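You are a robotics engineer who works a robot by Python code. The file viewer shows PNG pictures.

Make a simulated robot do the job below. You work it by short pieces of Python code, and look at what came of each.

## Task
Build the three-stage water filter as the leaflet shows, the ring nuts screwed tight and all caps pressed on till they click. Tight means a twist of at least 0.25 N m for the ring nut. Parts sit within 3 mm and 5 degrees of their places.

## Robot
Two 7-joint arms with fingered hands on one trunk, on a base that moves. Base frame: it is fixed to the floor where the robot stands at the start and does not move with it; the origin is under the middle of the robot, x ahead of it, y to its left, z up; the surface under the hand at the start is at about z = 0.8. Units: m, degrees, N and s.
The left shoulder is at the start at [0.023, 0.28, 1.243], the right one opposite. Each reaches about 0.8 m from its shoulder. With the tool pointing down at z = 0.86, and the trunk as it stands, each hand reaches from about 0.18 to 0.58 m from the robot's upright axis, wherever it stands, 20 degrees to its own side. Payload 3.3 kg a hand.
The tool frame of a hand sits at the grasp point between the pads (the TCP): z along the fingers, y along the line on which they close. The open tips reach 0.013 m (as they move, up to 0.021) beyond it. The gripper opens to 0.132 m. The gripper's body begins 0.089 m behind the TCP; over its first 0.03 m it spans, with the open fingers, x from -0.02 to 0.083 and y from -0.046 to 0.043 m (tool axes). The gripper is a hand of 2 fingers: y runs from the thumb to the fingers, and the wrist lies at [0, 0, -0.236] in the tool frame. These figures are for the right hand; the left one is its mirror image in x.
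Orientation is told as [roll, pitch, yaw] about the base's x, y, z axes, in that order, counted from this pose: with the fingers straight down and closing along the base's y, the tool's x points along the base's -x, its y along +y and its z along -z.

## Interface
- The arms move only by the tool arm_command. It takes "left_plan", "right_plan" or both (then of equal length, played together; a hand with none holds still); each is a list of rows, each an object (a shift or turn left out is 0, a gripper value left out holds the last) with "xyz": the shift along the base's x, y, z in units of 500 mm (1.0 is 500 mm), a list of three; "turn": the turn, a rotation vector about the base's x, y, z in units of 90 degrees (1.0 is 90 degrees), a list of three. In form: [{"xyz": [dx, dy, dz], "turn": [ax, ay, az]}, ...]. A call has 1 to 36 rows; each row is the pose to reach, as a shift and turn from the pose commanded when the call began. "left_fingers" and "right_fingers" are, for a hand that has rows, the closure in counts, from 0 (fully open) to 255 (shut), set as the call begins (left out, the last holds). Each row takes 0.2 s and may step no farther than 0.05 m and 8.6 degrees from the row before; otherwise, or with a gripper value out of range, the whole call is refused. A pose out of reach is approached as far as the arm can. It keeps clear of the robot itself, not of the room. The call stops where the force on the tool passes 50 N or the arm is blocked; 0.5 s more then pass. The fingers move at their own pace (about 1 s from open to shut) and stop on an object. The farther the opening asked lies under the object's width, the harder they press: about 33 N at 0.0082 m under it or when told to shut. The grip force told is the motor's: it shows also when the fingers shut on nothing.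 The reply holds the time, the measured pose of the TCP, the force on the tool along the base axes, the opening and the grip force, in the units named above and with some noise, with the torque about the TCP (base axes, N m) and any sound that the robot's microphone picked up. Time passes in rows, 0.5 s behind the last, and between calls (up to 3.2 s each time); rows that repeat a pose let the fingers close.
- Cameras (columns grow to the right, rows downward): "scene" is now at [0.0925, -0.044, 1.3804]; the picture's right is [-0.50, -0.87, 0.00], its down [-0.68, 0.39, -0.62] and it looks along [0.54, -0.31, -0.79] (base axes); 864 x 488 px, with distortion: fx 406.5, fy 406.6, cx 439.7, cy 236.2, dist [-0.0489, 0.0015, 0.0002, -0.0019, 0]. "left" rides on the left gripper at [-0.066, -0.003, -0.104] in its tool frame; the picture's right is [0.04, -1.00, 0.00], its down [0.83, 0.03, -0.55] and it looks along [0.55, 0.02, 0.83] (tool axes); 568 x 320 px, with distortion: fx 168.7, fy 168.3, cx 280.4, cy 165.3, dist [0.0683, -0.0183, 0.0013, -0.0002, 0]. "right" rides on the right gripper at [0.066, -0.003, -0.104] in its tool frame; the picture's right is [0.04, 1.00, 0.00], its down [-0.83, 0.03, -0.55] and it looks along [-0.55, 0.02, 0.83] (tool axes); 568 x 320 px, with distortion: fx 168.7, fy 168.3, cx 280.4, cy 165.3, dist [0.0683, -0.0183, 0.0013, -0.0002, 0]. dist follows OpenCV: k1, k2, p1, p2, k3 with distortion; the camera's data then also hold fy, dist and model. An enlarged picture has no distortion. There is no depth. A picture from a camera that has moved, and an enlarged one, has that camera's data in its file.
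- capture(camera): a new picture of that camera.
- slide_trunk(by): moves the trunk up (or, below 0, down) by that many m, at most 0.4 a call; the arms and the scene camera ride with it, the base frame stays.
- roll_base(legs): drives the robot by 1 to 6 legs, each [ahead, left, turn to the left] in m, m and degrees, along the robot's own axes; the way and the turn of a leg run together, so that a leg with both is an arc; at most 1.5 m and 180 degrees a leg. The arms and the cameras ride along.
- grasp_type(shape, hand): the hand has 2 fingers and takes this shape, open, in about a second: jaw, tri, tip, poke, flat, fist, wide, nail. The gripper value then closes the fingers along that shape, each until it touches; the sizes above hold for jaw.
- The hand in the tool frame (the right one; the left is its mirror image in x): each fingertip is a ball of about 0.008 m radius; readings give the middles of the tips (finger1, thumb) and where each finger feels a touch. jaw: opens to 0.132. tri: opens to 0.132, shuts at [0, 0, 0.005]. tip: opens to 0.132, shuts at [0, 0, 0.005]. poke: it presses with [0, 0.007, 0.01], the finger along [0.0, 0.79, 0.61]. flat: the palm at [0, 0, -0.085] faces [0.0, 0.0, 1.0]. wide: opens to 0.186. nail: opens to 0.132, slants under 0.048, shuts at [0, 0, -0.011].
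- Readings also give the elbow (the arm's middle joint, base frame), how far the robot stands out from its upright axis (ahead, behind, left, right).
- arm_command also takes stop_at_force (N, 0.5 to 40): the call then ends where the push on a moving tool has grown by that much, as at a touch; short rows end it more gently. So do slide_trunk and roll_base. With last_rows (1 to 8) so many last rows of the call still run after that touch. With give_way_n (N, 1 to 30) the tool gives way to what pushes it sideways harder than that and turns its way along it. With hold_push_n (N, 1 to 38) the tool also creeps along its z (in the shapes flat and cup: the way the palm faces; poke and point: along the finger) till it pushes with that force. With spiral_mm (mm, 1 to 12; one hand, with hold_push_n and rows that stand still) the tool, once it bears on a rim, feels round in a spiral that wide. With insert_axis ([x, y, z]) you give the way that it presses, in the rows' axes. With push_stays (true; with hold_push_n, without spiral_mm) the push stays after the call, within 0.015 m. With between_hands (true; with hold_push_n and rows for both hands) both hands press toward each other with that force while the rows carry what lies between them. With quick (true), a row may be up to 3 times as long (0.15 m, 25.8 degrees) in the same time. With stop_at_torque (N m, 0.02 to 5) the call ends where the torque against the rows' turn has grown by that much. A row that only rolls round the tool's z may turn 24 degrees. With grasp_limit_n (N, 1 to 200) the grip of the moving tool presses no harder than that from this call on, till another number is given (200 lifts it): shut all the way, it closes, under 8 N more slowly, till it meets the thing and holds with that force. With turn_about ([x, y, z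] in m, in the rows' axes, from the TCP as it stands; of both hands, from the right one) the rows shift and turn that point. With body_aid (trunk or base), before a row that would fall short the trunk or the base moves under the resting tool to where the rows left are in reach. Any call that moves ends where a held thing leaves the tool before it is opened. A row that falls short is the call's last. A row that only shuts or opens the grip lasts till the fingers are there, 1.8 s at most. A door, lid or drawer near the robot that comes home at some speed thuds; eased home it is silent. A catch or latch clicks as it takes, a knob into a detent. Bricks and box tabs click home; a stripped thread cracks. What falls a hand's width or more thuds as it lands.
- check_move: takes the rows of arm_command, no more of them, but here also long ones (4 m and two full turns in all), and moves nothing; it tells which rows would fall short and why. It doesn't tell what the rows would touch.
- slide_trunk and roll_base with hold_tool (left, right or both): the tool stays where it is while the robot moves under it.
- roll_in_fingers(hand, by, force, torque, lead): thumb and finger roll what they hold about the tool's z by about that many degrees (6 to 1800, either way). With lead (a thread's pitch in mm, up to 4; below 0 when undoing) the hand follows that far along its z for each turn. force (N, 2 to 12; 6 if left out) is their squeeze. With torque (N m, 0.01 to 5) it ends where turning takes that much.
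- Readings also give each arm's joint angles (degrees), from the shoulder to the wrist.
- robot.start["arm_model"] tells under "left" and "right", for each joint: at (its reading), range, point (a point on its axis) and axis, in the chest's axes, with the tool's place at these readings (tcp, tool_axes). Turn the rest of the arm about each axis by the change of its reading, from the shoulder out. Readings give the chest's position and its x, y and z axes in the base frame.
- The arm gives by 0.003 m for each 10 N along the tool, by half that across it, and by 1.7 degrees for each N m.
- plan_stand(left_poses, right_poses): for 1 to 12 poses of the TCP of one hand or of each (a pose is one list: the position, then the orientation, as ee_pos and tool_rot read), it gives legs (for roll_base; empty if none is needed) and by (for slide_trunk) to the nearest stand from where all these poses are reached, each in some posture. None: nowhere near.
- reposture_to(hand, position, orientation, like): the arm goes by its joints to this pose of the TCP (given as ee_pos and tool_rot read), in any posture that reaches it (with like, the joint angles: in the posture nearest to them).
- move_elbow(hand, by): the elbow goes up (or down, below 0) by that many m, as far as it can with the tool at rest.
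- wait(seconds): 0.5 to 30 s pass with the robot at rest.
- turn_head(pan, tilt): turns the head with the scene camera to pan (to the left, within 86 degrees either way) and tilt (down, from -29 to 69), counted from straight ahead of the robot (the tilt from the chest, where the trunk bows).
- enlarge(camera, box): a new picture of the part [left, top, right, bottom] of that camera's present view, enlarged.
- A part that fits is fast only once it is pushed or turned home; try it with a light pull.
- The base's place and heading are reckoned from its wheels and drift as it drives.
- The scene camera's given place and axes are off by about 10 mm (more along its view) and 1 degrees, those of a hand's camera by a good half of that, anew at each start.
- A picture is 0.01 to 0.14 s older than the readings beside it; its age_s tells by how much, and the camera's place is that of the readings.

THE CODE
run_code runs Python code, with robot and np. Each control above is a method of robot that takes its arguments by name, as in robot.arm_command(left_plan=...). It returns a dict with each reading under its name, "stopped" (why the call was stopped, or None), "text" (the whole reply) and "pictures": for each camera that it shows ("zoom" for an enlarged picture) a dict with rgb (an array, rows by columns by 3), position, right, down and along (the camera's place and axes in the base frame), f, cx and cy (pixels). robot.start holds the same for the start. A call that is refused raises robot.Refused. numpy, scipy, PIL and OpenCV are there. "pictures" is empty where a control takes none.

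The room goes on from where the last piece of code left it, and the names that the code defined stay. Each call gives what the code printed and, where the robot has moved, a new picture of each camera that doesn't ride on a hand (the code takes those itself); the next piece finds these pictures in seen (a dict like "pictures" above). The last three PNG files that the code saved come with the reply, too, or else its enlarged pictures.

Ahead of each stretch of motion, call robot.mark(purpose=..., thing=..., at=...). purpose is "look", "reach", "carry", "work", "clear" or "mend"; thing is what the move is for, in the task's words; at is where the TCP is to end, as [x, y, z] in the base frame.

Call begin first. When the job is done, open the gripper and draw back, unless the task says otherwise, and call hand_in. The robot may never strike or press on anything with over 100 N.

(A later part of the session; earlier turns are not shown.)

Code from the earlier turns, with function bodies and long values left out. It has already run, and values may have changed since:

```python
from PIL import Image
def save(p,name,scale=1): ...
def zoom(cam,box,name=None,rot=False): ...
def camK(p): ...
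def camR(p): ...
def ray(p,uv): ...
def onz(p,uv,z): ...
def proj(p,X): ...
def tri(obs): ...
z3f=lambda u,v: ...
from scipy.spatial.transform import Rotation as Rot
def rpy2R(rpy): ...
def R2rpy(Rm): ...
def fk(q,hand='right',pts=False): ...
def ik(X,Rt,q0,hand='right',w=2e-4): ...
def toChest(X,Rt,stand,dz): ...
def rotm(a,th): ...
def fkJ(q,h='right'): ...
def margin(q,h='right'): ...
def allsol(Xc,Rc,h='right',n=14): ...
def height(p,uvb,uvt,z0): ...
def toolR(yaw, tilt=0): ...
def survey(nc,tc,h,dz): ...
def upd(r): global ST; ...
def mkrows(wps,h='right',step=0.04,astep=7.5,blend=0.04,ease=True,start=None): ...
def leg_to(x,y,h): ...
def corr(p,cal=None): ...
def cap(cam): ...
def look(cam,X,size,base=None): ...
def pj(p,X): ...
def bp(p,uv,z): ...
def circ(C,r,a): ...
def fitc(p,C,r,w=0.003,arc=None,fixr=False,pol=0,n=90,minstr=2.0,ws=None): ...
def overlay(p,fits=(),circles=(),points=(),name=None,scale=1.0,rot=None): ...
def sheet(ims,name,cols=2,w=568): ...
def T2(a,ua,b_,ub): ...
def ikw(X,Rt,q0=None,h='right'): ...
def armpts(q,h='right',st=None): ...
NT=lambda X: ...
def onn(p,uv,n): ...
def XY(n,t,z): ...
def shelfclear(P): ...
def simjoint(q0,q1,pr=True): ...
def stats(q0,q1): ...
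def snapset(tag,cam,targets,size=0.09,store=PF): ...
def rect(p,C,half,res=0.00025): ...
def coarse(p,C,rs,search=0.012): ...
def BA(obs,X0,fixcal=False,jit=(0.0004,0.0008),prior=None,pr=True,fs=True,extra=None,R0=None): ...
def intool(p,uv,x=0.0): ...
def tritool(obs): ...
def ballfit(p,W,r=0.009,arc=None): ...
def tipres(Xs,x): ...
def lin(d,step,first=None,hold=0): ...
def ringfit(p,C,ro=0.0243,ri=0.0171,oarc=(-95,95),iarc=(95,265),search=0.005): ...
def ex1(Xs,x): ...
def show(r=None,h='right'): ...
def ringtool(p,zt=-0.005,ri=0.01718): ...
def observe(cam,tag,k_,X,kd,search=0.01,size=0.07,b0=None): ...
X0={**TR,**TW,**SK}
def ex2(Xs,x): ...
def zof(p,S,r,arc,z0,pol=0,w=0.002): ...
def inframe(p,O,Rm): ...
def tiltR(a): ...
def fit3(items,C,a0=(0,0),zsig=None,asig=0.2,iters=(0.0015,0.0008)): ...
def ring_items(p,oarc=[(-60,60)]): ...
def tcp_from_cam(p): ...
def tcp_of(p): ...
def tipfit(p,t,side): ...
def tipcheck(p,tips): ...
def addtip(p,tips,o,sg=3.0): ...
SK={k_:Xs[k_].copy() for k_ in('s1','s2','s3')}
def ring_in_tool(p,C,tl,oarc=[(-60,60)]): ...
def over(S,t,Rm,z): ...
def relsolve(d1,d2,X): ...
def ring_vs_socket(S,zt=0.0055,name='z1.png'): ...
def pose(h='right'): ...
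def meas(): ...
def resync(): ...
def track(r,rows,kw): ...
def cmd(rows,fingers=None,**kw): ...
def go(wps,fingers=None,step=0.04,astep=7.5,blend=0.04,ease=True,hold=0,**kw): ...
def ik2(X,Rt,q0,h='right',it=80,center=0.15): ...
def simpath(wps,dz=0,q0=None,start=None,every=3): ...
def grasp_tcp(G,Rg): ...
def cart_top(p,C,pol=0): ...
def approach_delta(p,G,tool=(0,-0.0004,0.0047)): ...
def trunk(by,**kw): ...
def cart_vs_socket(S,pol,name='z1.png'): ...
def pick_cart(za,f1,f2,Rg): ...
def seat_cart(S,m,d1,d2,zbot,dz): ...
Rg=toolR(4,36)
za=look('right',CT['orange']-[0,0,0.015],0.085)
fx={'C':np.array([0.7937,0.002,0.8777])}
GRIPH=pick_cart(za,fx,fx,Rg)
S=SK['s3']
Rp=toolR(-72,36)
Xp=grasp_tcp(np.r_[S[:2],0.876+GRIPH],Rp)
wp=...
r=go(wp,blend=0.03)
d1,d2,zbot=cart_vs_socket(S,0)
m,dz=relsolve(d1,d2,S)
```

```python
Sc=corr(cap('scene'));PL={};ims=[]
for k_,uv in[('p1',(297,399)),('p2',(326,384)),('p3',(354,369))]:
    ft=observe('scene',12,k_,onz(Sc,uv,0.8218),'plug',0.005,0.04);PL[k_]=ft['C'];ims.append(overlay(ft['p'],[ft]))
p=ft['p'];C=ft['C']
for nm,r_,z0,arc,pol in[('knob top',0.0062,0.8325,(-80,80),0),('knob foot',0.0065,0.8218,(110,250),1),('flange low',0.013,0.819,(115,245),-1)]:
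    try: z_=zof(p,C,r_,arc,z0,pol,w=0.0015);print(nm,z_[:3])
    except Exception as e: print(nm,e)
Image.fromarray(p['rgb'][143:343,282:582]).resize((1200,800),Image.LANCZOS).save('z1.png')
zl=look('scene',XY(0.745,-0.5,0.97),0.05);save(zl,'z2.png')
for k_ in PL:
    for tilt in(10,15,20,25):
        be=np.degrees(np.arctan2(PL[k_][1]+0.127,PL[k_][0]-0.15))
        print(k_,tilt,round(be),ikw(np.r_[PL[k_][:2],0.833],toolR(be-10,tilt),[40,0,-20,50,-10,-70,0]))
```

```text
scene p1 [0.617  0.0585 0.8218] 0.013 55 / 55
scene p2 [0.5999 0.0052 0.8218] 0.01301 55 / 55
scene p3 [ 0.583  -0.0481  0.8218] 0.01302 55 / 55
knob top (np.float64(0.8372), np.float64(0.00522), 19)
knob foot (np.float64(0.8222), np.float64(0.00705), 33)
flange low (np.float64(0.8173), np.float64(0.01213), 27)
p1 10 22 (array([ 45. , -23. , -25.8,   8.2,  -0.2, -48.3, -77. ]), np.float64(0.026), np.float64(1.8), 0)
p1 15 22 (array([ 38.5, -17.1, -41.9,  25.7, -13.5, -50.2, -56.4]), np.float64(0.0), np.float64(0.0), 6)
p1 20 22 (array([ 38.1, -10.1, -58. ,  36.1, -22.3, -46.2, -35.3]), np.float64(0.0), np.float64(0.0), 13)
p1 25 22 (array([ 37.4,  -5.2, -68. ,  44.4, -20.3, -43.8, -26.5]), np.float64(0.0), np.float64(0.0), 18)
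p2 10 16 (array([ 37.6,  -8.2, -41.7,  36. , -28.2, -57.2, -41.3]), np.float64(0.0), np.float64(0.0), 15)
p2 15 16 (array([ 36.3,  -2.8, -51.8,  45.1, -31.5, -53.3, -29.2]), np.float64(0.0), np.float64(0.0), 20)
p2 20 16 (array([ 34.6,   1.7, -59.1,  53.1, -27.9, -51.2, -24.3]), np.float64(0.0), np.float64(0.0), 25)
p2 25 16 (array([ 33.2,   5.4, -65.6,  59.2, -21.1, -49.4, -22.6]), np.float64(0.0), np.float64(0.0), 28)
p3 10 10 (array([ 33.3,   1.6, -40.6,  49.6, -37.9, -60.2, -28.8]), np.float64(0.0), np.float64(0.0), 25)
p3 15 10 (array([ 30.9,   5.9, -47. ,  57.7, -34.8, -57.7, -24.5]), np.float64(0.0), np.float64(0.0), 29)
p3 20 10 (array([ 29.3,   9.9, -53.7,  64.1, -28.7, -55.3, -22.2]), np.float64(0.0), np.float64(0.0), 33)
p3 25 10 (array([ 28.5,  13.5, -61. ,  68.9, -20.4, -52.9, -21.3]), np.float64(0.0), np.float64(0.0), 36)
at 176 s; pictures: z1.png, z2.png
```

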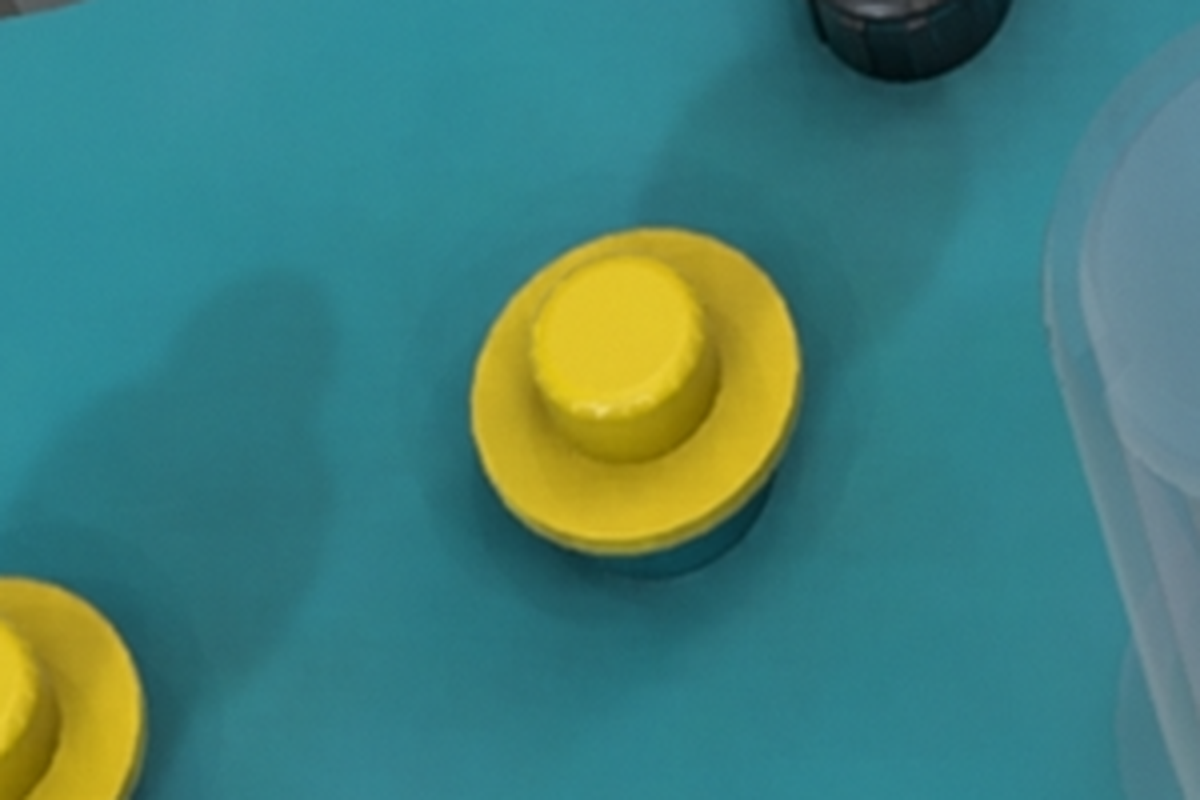

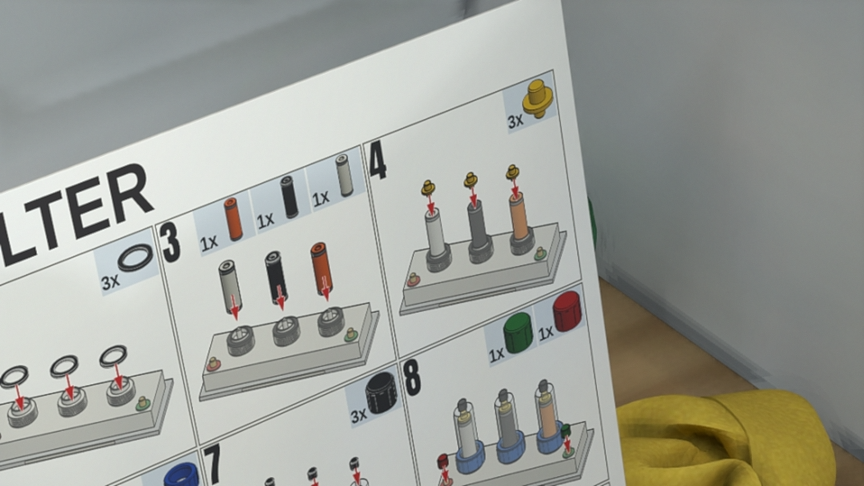

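```python
S2=cap('scene');Sc=corr(S2)
OB={}
ims=[]
for k_,uv in[('bfar',(327,339)),('bright',(410,302)),('bnear',(389,384))]:
    C=onz(Sc,uv,0.805);p=look('scene',C+[0,0,0.04],0.13)
    C=coarse(p,C,[(0.0243,0,(90,270))],0.008);f_=fitc(p,C,0.0243,w=0.001,arc=(95,265));OB[k_]=[f_['C'][:2],0.0205,0.903];print(k_,f_['C'],f_['r'],f_['n']);ims.append(overlay(p,[f_],points=[np.r_[f_['C'][:2],0.903]]))
for k_,uv,z_,r_ in[('kcap1',(325,411),0.818,0.0095),('kcap2',(366,349),0.818,0.0095),('kcap3',(447,331),0.818,0.0095),('green',(304,434),0.82,0.0115),('red',(335,306),0.82,0.0115)]:
    C=onz(Sc,uv,z_);OB[k_]=[C[:2],r_,z_];print(k_,C)
for k_,kk in[('nnear','nutnearW'),('nmid','nutmidW'),('nfar','nutfarW')]: OB[k_]=[X0[kk][:2],0.031,0.8285]
for k_ in PL: OB[k_]=[PL[k_][:2],0.013,0.834]
for k_ in SK: OB[k_]=[SK[k_][:2],0.014,0.929]
sheet(ims,'z1.png',2,800)
def handpts(tip):
    P=[]
    for sg,dk in((1,0.015),(-1,0.011)):
        ch=np.array([[0,sg*tip,0.005],[0,sg*(tip+dk*(1-tip/0.09)*1.5),-0.014],[0,sg*(0.036+0.62*tip),-0.048],[0,sg*0.03,-0.092]])
        for i,(r0,r1) in enumerate([(0.009,0.013),(0.013,0.015),(0.015,0.013)]):
            for s in np.linspace(0,1,5): P.append(np.r_[ch[i]+(ch[i+1]-ch[i])*s,r0+(r1-r0)*s])
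    for y in(-0.025,0,0.025):
        for z in(-0.108,-0.125): P.append([0,y,z,0.023])
    for x in(0.061,0.07,0.081):
        for y in(-0.009,0.005):
            for z in(-0.105,-0.12): P.append([x,y,z-0.003*(x!=0.07),0.008])
    for x in(0.03,0.045): P.append([x,-0.002,-0.125,0.01])
    return np.array(P)
def clearance(X,Rm,tip,skip=()):
    H=handpts(tip);W=H[:,:3]@Rm.T+X;best=(9,None)
    for k_,(c,r_,zt) in OB.items():
        if k_ in skip: continue
        dh=np.linalg.norm(W[:,:2]-c,axis=1)-r_;dv=W[:,2]-zt
        d=np.where((dh>0)&(dv>0),np.hypot(dh,dv),np.maximum(dh,dv))-H[:,3]
        if d.min()<best[0]: best=(round(float(d.min()),4),k_)
    return best
def pathclear(wps,tip,skip=(),start=None):
    rows=mkrows(wps,step=0.01,astep=3,start=start);p0,r0=start or pose()
    return min(clearance(p0+np.array(w['xyz'])*0.5,Rot.from_rotvec(np.array(w['turn'])*90,degrees=True).as_matrix()@r0,tip,skip) for w in rows)
for k_,tilts in[('p1',(18,22)),('p2',(10,15,20)),('p3',(5,10,15,20))]:
    for tilt in tilts:
        print(k_,tilt,[(y_,)+clearance(grasp_tcp(np.r_[PL[k_][:2],0.8315],toolR(y_,tilt)),toolR(y_,tilt),0.02,(k_,)) for y_ in(-45,-30,-15,0,15,30,60)])
```

```text
bfar [ 0.673  -0.0535  0.805 ] 0.024023718333386436 36
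bright [ 0.6089 -0.2255  0.805 ] 0.024384522019910735 40
bnear [ 0.5221 -0.075   0.805 ] 0.024276941865445725 42
kcap1 [0.5638 0.0392 0.818 ]
kcap2 [ 0.5983 -0.0895  0.818 ]
kcap3 [ 0.5047 -0.2237  0.818 ]
green [0.5591 0.088  0.82  ]
red [ 0.7201 -0.1117  0.82  ]
p1 18 [(-45, 0.0137, 'p2'), (-30, 0.0082, 'p2'), (-15, 0.0053, 'p2'), (0, 0.0057, 'p2'), (15, 0.0088, 'p2'), (30, 0.0147, 'p2'), (60, 0.0202, 'green')]
p1 22 [(-45, 0.0142, 'p2'), (-30, 0.0085, 'p2'), (-15, 0.0052, 'p2'), (0, 0.005, 'p2'), (15, 0.0077, 'p2'), (30, 0.0134, 'p2'), (60, 0.0185, 'bnear')]
p2 10 [(-45, 0.0074, 'p1'), (-30, 0.0036, 'p1'), (-15, 0.0035, 'p1'), (0, 0.0067, 'p3'), (15, 0.0108, 'p3'), (30, 0.0151, 'kcap1'), (60, 0.009, 'bfar')]
p2 15 [(-45, 0.0064, 'p1'), (-30, 0.0031, 'p1'), (-15, 0.0035, 'p1'), (0, 0.0061, 'p3'), (15, 0.0095, 'p3'), (30, 0.0087, 'bnear'), (60, 0.0087, 'bfar')]
p2 20 [(-45, 0.0052, 'p1'), (-30, 0.0026, 'p1'), (-15, 0.0035, 'p1'), (0, 0.0053, 'p3'), (15, 0.0082, 'p3'), (30, -0.0007, 'bnear'), (60, -0.0005, 'bnear')]
p3 5 [(-45, -0.0118, 'bnear'), (-30, -0.0005, 'bnear'), (-15, 0.0034, 'p2'), (0, 0.0064, 'p2'), (15, 0.0111, 'kcap2'), (30, 0.0113, 'kcap2'), (60, 0.0129, 'bnear')]
p3 10 [(-45, -0.0154, 'bnear'), (-30, -0.0052, 'bnear'), (-15, 0.0035, 'p2'), (0, 0.007, 'p2'), (15, 0.0111, 'kcap2'), (30, 0.0113, 'kcap2'), (60, 0.0063, 'bnear')]
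p3 15 [(-45, -0.0184, 'bnear'), (-30, -0.0103, 'bnear'), (-15, -0.002, 'bnear'), (0, 0.0075, 'p2'), (15, 0.0111, 'kcap2'), (30, 0.0112, 'bnear'), (60, -0.0002, 'bnear')]
p3 20 [(-45, -0.0207, 'bnear'), (-30, -0.015, 'bnear'), (-15, -0.0082, 'bnear'), (0, 0.0016, 'bnear'), (15, 0.0089, 'bnear'), (30, 0.0087, 'bnear'), (60, -0.0064, 'bnear')]
at 176 s; pictures: z1.png
```

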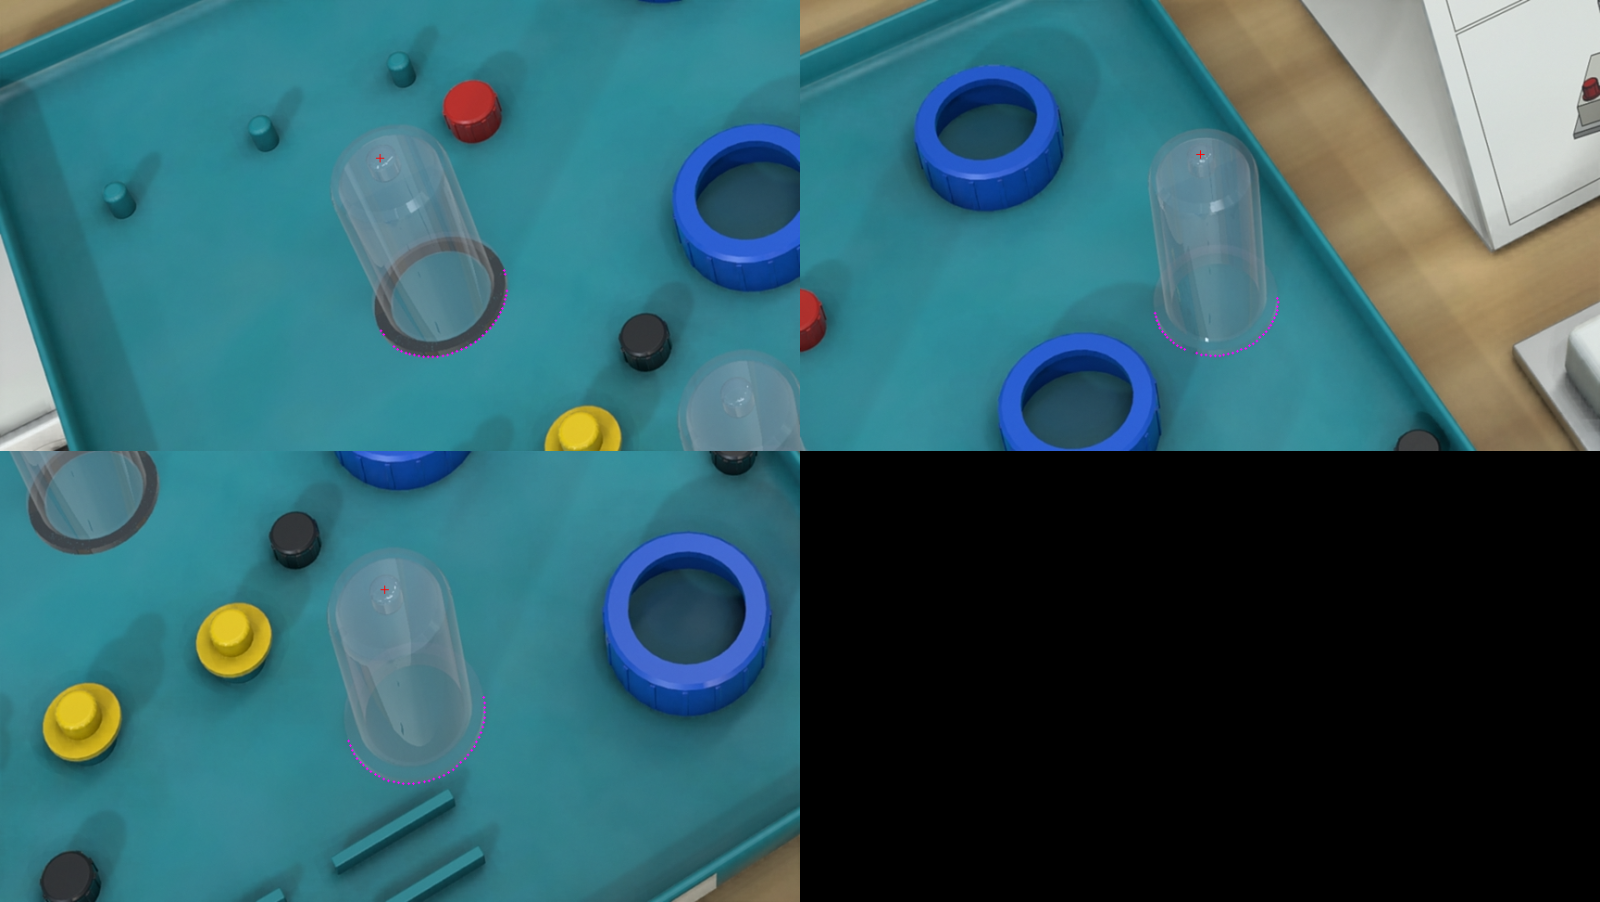

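```python
P0,R0_=pose()
robot.mark(purpose='clear',thing='orange cartridge',at=(P0+[0,0,0.045]).tolist())
r=cmd([{'xyz':[0,0,0.0005/0.5]}],fingers=176,grasp_limit_n=200)
ZP=0.8315
Rg=toolR(12,14);G=grasp_tcp(np.r_[PL['p2'][:2],ZP],Rg)
robot.mark(purpose='reach',thing='yellow plug',at=G.tolist())
wp=[(P0+[0,0,0.045],None),((0.47,-0.27,0.975),toolR(-35,28)),((0.58,-0.01,0.945),Rg),(G+[0,0,0.06],None),(G+[0,0,0.022],None)]
print(pathclear(wp,0.028,('p2','s3')));q=simpath(wp,every=4)
r=go(wp,blend=0.03)
za=look('right',PL['p2']+[0,0,0.01],0.06);save(za,'z1.png',1.5)
```

```text
t 177.2  | ee_pos=[0.3617, -0.4972, 0.9187] tool_rot=[0.2, -36.1, -72.1] wrist_force=[0.7, 0.1, -0.5] wrist_torque=[0.02, 0.03, -0.02] finger_gap=0.0417 finger_force=0.0 fingertips=[[-0.0004, 0.0291, 0.0043], [-0.0002, -0.0289, 0.0039]] joint angles=[-19.7, 53.9, -3.0, 98.4, -25.1, -61.6, 22.4]
(0.02, 'p3')
0 [ 0.361 -0.498  0.937] [-20  54   2 100 -34 -63  26] 0.0 m 44 shelf 0.368
4 [ 0.415 -0.385  0.969] [-14  20  20 117 -38 -80 -18] 0.0 m 27 shelf 0.339
8 [ 0.479 -0.248  0.972] [ -8  13  -2 120 -11 -88 -52] 0.0 m 24 shelf 0.317
12 [ 0.538 -0.109  0.956] [  7   6 -26 106  11 -92 -79] 0.0 m 23 shelf 0.294
16 [0.595 0.002 0.906] [ 23  -7 -27  72 -20 -80 -64] 0.0 m 16 shelf 0.305
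18 [0.599 0.005 0.858] [ 34  -2 -44  53 -37 -61 -36] 0.0 m 21 shelf 0.33
t 182.2  | ee_pos=[0.5973, 0.0047, 0.8575] tool_rot=[0.3, -13.9, 11.8] wrist_force=[1.2, 0.4, 0.2] wrist_torque=[-0.02, -0.04, -0.01] finger_gap=0.0417 finger_force=0.1 fingertips=[[-0.0004, 0.0291, 0.0043], [-0.0002, -0.0289, 0.0039]] joint angles=[32.5, -1.1, -42.5, 55.7, -37.2, -62.1, -36.1]
at 182 s; pictures: scene, z1.png
```

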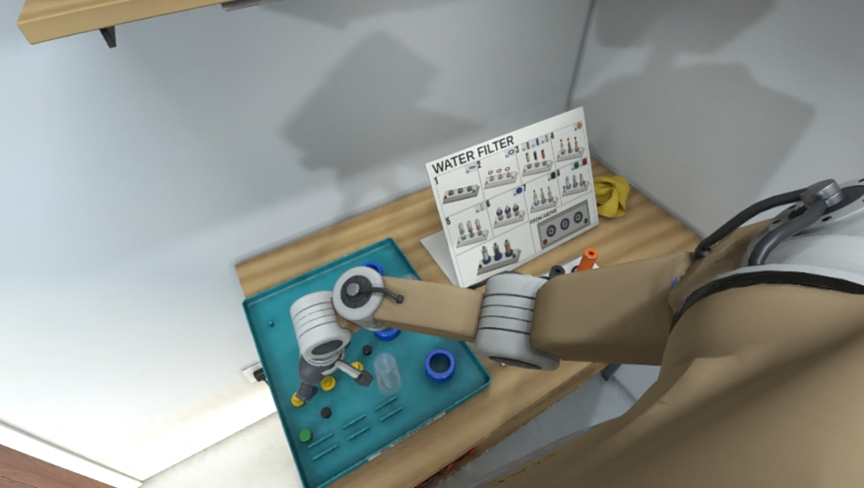

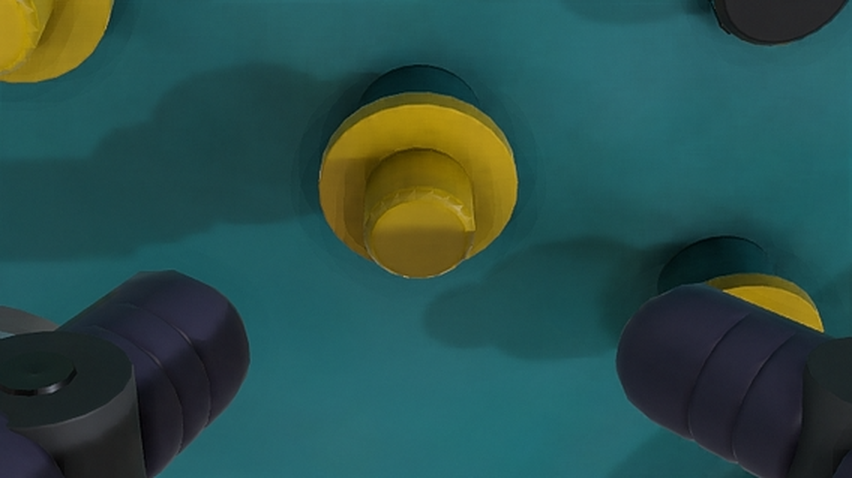

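```python
def plug_fit(p,C,search=0.004):
    C=coarse(p,C,[(0.013,-1,(40,110)),(0.013,-1,(250,320))],search)
    f1=fitc(p,C,0.013,w=0.0008,arc=[(35,105),(255,325)],pol=-1,fixr=True)
    f2=fitc(p,f1['C']-[0,0,0.003],0.013,w=0.001,arc=(120,240),pol=-1,fixr=True)
    print('flange',f1['C'],f1['n'],'low edge',f2['C'],f2['n']);return f1,f2
f1,f2=plug_fit(za,PL['p2'])
print(zof(za,f1['C'],0.0068,(-60,60),0.8335,-1,w=0.0015)[:3])
Cp_=(f1['C']+f2['C'])/2
d=approach_delta(za,np.r_[Cp_[:2],ZP]);print(d)
P0,_=pose()
r=go([(P0+d*[1,1,0.5],None),(P0+d,None)],step=0.007,fingers=203,blend=0.005)
robot.mark(purpose='work',thing='grip the yellow plug',at=(P0+d).tolist())
r=cmd([{'xyz':[0,0,0]}],fingers=255,grasp_limit_n=15)
P0,R0_=pose();za=look('right',PL['p2']+[0,0,0.003],0.06);save(za,'z1.png',1.5)
```

```text
flange [0.6    0.0038 0.8218] 34 low edge [0.6003 0.0039 0.8188] 30
(np.float64(0.831), np.float64(0.00699), 29)
[ 0.0004 -0.0007 -0.0211]
t 183.7  | ee_pos=[0.5967, 0.0049, 0.8385] tool_rot=[0.3, -13.9, 11.8] wrist_force=[-0.5, -0.2, 0.1] wrist_torque=[0.03, -0.02, -0.02] finger_gap=0.0268 finger_force=0.0 fingertips=[[0.0, 0.0203, 0.0051], [0.0, -0.0224, 0.005]] joint angles=[33.6, -2.0, -45.6, 49.3, -32.7, -56.9, -38.6]
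t 185.2  | ee_pos=[0.5984, 0.0046, 0.8403] tool_rot=[0.3, -14.2, 11.8] wrist_force=[0.9, -0.7, 7.8] mean force=[0.11, -0.06, 1.82] wrist_torque=[-0.06, 0.0, -0.03] finger_gap=0.0086 finger_force=11.3 fingertips=[[0.0007, 0.0073, 0.0029], [-0.0001, -0.0076, 0.0015]] touch=[[0.0022, 0.0037, 0.0088], [0.0018, -0.0068, 0.0095]] joint angles=[33.6, -2.0, -45.4, 49.9, -32.9, -57.2, -38.4]
at 185 s; pictures: scene, z1.png
```

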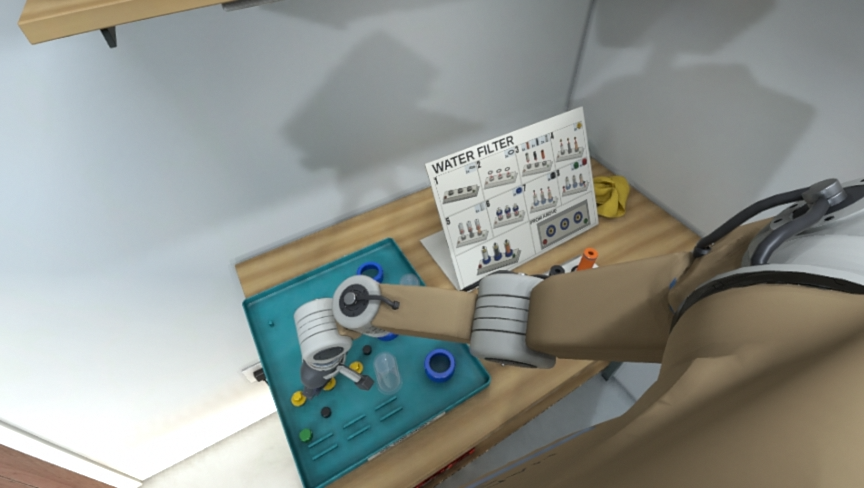

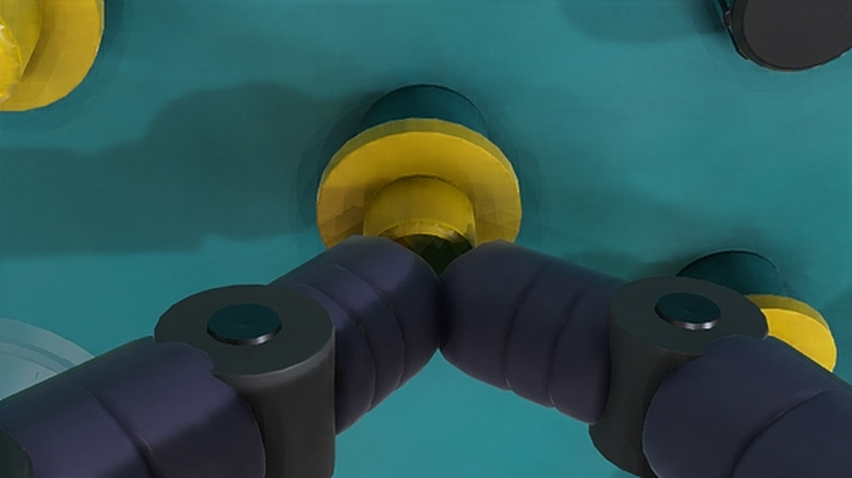

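```python
robot.mark(purpose='mend',thing='yellow plug, grip lower on the knob',at=(P0-[0,0,0.005]).tolist())
r=cmd([{'xyz':[0,0,0]}],fingers=203,grasp_limit_n=200);resync()
ZP=0.8285
za=look('right',PL['p2']+[0,0,0.003],0.06);f1,f2=plug_fit(za,PL['p2'])
d=approach_delta(za,np.r_[(f1['C']+f2['C'])[:2]/2,ZP]);print(d)
r=cmd(lin(d,0.003))
za=look('right',PL['p2']+[0,0,0.003],0.06);f1,f2=plug_fit(za,PL['p2']);print(approach_delta(za,np.r_[(f1['C']+f2['C'])[:2]/2,ZP]))
r=cmd([{'xyz':[0,0,0]}],fingers=255,grasp_limit_n=9)
P0,R0_=pose();za=look('right',PL['p2']+[0,0,0.003],0.06);save(za,'z1.png',1.5)
```

```text
t 187.1  | ee_pos=[0.5996, 0.0049, 0.8408] tool_rot=[0.2, -14.0, 11.9] wrist_force=[-0.7, 0.3, 0.1] mean force=[0.14, -0.37, 1.04] wrist_torque=[0.01, 0.02, -0.02] finger_gap=0.0261 finger_force=0.0 fingertips=[[-0.0003, 0.0208, 0.005], [0.0002, -0.023, 0.005]] joint angles=[33.8, -2.2, -45.3, 49.7, -33.1, -57.5, -38.3]
flange [0.5983 0.003  0.8218] 30 low edge [0.5986 0.0029 0.8188] 30
[-0.002  -0.0023 -0.0066]
t 188.1  | ee_pos=[0.5947, 0.0029, 0.8295] tool_rot=[0.2, -14.0, 11.9] wrist_force=[-0.3, -0.8, 0.2] wrist_torque=[-0.01, 0.02, -0.01] finger_gap=0.026 finger_force=0.1 fingertips=[[-0.0003, 0.0208, 0.005], [-0.0005, -0.0221, 0.0047]] joint angles=[33.3, -1.8, -46.5, 48.2, -31.6, -55.4, -39.1]
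flange [0.5991 0.0034 0.8218] 28 low edge [0.5993 0.0032 0.8188] 30
[0.0024 0.0014 0.0033]
t 189.2  | ee_pos=[0.5973, 0.0032, 0.8314] tool_rot=[0.3, -14.1, 12.0] wrist_force=[-0.6, 1.7, 5.1] mean force=[-0.36, 0.05, 2.07] wrist_torque=[-0.01, 0.01, 0.04] finger_gap=0.0166 finger_force=6.9 fingertips=[[0.0, 0.0146, 0.0033], [0.0, -0.0141, 0.004]] touch=[[0.0002, 0.0119, 0.011], [0.0, -0.0107, 0.0088]] joint angles=[33.3, -1.8, -46.3, 48.6, -31.8, -55.7, -38.9]
at 189 s; pictures: scene, z1.png
```

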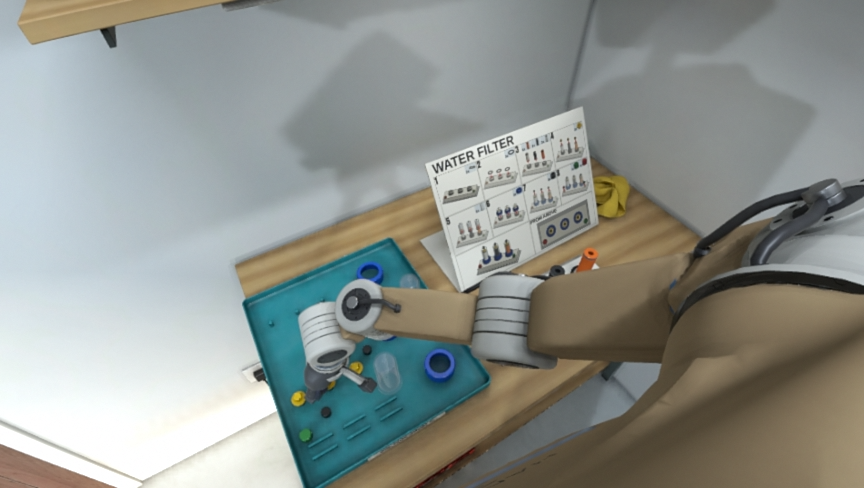

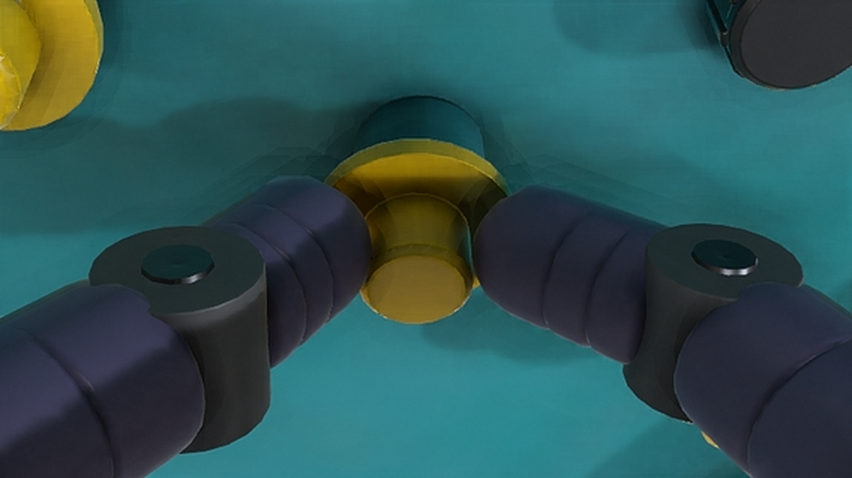

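```python
robot.mark(purpose='carry',thing='yellow plug onto the orange cartridge',at=[*SK['s3'][:2],0.945])
r=cmd([{'xyz':[0,0,z_/0.5]} for z_ in(0.001,0.002,0.003,0.005,0.008,0.012,0.018,0.025)])
P0,R0_=pose();za=look('right',P0-[0,0,0.012],0.06);zb=look('scene',P0-[0,0,0.012],0.05);sheet([za['rgb'],zb['rgb'][120:370,210:654]],'z1.png',2,864)
```

```text
t 191.3  | ee_pos=[0.5958, 0.0013, 0.8549] tool_rot=[0.2, -14.0, 11.9] wrist_force=[0.5, -0.1, 0.0] wrist_torque=[0.03, 0.03, 0.03] finger_gap=0.0142 finger_force=9.6 fingertips=[[-0.0001, 0.0141, 0.0051], [0.0001, -0.0119, 0.0031]] touch=[[-0.0032, 0.0134, 0.013], [-0.0007, -0.0075, 0.0067]] joint angles=[32.3, -0.5, -42.8, 56.0, -37.3, -61.7, -35.8]
at 191 s; pictures: scene, z1.png
```

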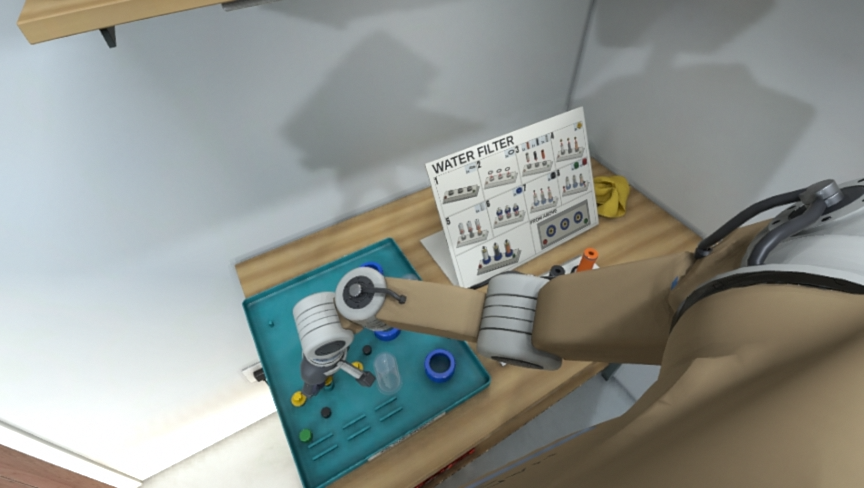

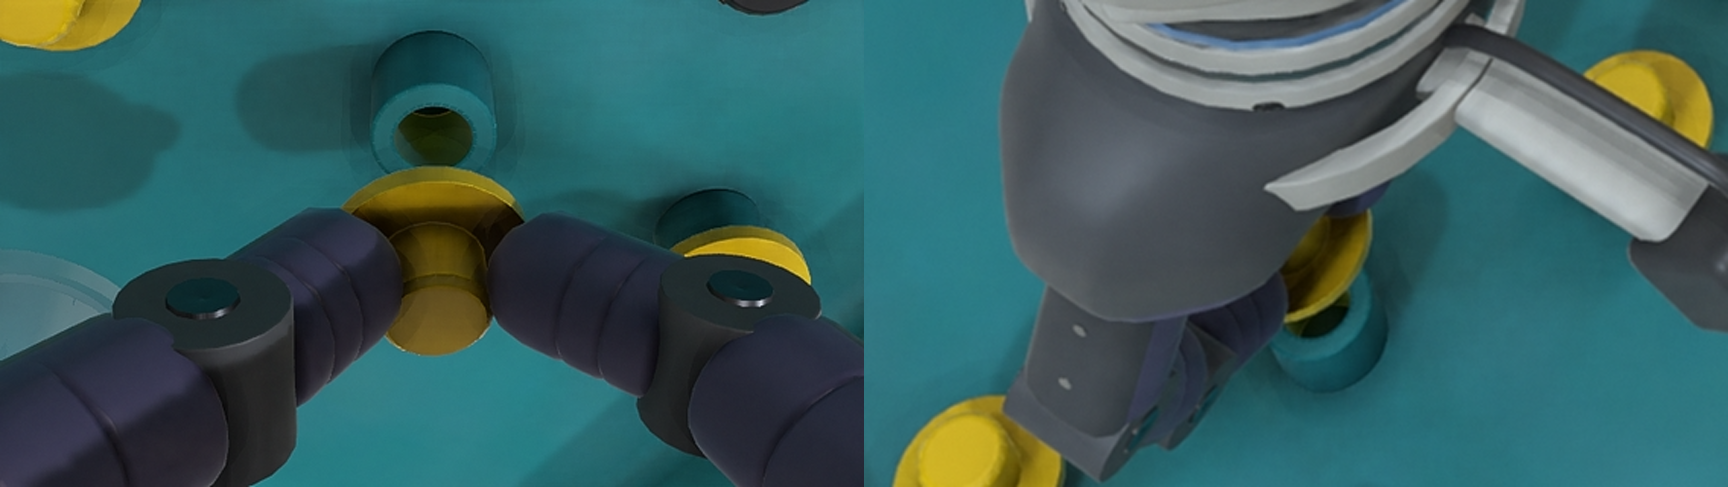

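```python
def plug_items(p): return [(p,0.013,0,(125,235),0),(p,0.013,-0.003,(130,230),-1),(p,0.007,0.0092,(-60,60),-1),(p,0.007,0,(125,235),0)]
def plug_pose(p,C0=None,a0=(0,0)):
    Pc,Rc_=tcp_of(p)
    if C0 is None:
        C0=Pc+Rc_@[0,0,0.0045]-[0,0,0.0065];C0=coarse(p,C0-[0,0,0.003],[(0.013,-1,(130,230))],0.004)+[0,0,0.003]
    C,tl,F,rms=fit3(plug_items(p),C0,a0=a0,zsig=0.002,iters=(0.0015,0.001,0.0007))
    n_=tiltR(np.radians(tl))[:,2];print('plug',C,'tilt',tl,'rms',round(rms,3),[int(f['n']) for f in F],'tool',Rc_.T@(C-Pc));return C,n_,F,Rc_.T@(C-Pc),Rc_.T@n_
# the same fit on a plug that stands in its holder, as a check of the model
zp=look('right',PL['p3']+[0,0,0.003],0.03)
C,n_,F,tP,nP=plug_pose(za);overlay(za,F,name='z1.png',scale=2)
```

```text
plug [0.5915 0.0004 0.8566] tilt [  9.9302 -37.5892] rms 0.266 [23, 22, 20, 22] tool [ 0.0032 -0.0005 -0.002 ]
at 191 s; pictures: z1.png
```

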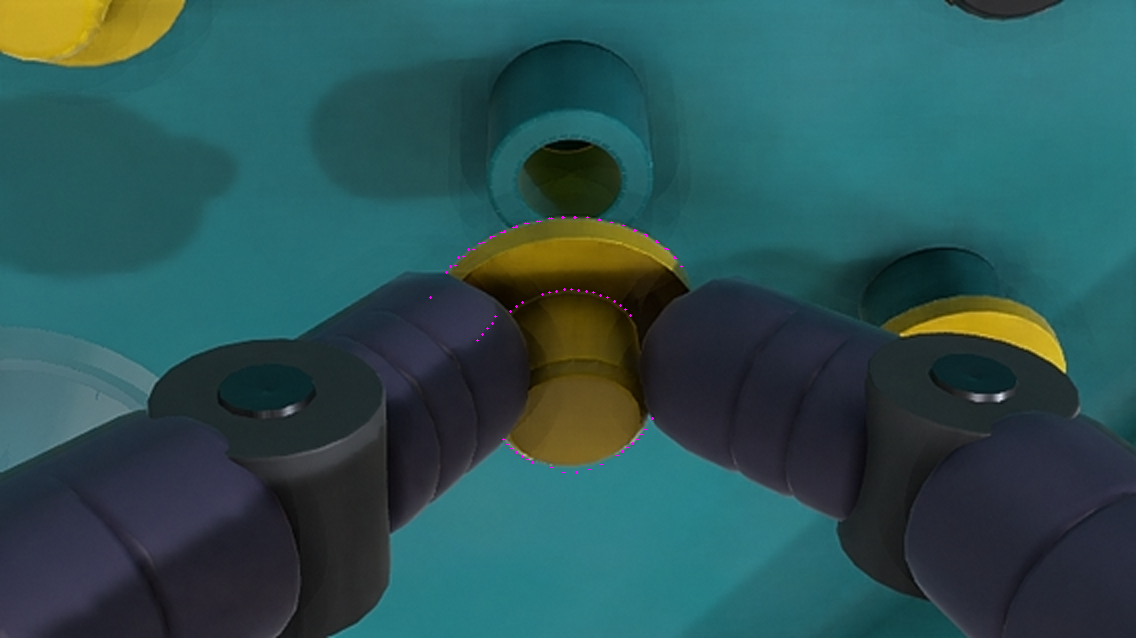

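```python
import inspect
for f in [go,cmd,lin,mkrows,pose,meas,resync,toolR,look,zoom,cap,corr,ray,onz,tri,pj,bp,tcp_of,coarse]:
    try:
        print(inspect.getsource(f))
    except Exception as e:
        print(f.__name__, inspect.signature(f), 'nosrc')
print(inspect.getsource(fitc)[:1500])
ph=cap('right');save(ph,'h.png',2)
ps=cap('scene');save(ps,'s.png',1.5)
pz=look('right',pose()[0],0.06);save(pz,'z.png',2)
```

```text
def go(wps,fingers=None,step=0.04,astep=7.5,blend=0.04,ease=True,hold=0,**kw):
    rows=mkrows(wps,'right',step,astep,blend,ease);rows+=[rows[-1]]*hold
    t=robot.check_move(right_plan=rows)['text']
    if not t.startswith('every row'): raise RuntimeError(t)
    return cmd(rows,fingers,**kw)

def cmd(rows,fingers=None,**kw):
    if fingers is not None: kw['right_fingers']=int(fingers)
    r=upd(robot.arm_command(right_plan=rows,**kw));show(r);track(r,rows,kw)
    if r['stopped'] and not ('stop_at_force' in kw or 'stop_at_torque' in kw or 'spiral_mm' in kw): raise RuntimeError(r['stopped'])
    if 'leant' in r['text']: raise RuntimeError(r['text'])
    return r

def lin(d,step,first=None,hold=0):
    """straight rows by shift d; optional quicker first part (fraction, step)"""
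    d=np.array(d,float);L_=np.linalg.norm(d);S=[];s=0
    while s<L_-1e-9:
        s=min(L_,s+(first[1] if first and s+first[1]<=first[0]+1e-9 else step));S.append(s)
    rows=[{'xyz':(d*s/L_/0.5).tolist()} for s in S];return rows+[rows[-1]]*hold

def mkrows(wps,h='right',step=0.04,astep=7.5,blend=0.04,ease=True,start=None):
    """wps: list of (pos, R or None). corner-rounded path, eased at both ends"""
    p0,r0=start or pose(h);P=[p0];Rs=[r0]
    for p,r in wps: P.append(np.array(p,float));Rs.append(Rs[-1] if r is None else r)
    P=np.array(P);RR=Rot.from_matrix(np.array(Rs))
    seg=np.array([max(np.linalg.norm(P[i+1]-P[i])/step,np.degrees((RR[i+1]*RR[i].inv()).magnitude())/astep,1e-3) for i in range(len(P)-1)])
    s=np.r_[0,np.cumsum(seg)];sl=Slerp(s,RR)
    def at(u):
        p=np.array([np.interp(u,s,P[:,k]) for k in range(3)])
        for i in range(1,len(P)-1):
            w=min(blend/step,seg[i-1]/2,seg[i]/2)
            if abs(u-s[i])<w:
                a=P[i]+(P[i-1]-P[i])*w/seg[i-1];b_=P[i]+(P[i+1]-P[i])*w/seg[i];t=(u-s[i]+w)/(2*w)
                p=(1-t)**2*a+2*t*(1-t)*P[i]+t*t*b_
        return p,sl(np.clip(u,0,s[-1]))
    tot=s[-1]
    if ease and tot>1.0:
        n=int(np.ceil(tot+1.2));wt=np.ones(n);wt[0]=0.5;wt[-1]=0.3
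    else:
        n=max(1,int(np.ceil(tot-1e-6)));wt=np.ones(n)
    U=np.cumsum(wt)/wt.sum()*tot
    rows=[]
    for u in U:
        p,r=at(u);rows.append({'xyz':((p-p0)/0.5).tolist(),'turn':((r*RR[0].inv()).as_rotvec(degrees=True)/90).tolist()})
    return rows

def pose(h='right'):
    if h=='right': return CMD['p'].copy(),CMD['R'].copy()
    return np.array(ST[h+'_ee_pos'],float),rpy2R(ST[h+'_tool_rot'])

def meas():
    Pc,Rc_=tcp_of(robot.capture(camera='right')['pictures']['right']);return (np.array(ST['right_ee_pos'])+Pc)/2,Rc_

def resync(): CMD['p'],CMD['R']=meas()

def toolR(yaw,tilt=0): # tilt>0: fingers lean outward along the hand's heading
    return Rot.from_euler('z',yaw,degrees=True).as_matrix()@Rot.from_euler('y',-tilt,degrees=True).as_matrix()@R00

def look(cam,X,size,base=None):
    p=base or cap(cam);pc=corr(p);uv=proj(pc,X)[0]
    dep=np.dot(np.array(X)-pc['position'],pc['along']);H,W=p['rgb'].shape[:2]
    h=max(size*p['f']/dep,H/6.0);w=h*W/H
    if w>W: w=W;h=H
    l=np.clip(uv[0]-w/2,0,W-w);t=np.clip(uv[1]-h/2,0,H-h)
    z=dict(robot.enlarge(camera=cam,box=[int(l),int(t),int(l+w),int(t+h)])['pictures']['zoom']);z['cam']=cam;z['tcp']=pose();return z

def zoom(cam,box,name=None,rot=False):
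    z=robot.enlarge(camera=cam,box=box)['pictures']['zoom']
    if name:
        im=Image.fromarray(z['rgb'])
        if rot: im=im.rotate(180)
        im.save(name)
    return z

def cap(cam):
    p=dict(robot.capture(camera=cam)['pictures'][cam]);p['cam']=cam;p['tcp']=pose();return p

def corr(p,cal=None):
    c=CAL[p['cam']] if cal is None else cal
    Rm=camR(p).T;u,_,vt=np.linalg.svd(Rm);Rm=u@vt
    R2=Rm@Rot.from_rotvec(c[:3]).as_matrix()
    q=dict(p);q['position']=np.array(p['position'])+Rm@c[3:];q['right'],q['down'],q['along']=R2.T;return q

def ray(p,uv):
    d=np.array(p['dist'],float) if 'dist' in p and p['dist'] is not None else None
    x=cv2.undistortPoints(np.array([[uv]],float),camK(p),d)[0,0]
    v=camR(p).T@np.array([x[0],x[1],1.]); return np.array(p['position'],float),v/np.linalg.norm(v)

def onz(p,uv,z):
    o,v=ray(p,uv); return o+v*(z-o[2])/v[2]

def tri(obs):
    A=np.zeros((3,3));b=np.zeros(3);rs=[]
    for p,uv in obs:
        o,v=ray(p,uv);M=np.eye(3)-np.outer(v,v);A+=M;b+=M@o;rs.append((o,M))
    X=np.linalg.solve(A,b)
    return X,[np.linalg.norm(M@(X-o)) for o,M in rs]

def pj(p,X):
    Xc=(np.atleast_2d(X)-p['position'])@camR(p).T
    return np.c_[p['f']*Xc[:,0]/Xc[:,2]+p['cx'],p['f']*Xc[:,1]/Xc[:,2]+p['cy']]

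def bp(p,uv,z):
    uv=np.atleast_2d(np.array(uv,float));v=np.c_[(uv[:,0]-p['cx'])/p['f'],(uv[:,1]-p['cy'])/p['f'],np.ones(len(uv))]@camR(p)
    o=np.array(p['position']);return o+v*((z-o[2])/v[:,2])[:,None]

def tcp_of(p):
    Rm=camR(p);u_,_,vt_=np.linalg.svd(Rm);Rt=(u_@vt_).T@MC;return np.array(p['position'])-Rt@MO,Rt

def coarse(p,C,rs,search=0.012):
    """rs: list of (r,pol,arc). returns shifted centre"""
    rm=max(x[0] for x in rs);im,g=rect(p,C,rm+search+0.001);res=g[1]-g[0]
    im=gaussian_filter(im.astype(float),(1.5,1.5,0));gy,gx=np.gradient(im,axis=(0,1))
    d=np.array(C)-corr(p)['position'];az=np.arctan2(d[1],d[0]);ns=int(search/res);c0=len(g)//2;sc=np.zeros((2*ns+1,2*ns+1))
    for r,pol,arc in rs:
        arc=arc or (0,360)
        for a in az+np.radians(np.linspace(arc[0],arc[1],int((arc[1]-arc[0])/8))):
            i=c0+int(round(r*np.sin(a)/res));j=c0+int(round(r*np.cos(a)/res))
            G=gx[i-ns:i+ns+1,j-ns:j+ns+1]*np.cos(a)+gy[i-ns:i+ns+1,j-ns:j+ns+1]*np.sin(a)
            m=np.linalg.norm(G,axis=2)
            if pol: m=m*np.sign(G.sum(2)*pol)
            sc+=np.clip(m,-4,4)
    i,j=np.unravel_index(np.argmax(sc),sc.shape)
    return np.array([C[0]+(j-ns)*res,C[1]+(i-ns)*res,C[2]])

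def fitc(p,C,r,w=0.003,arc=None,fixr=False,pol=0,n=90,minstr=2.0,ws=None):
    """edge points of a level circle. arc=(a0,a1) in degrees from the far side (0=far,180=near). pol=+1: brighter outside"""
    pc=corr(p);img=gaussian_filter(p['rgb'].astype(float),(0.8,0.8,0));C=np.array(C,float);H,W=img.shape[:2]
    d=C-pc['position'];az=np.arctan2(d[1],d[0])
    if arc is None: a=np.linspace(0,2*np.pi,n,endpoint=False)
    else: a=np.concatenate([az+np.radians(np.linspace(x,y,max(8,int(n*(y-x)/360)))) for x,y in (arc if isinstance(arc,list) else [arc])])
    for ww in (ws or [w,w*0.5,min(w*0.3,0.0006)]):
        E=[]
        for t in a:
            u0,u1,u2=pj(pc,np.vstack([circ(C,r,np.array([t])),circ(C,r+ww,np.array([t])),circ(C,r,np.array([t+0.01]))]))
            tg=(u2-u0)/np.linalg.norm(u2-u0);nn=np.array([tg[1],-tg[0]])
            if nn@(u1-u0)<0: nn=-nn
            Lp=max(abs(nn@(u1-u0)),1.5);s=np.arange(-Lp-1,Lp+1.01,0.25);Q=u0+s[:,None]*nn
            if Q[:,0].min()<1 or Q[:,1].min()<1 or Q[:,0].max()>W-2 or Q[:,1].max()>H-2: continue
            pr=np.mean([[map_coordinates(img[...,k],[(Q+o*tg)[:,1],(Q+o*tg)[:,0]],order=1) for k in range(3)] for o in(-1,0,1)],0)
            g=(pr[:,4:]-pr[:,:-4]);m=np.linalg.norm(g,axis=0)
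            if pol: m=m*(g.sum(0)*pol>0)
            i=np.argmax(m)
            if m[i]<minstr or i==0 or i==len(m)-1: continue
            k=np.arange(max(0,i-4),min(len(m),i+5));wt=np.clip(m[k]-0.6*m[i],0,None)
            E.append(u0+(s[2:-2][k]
at 191 s; pictures: h.png, s.png, z.png
```

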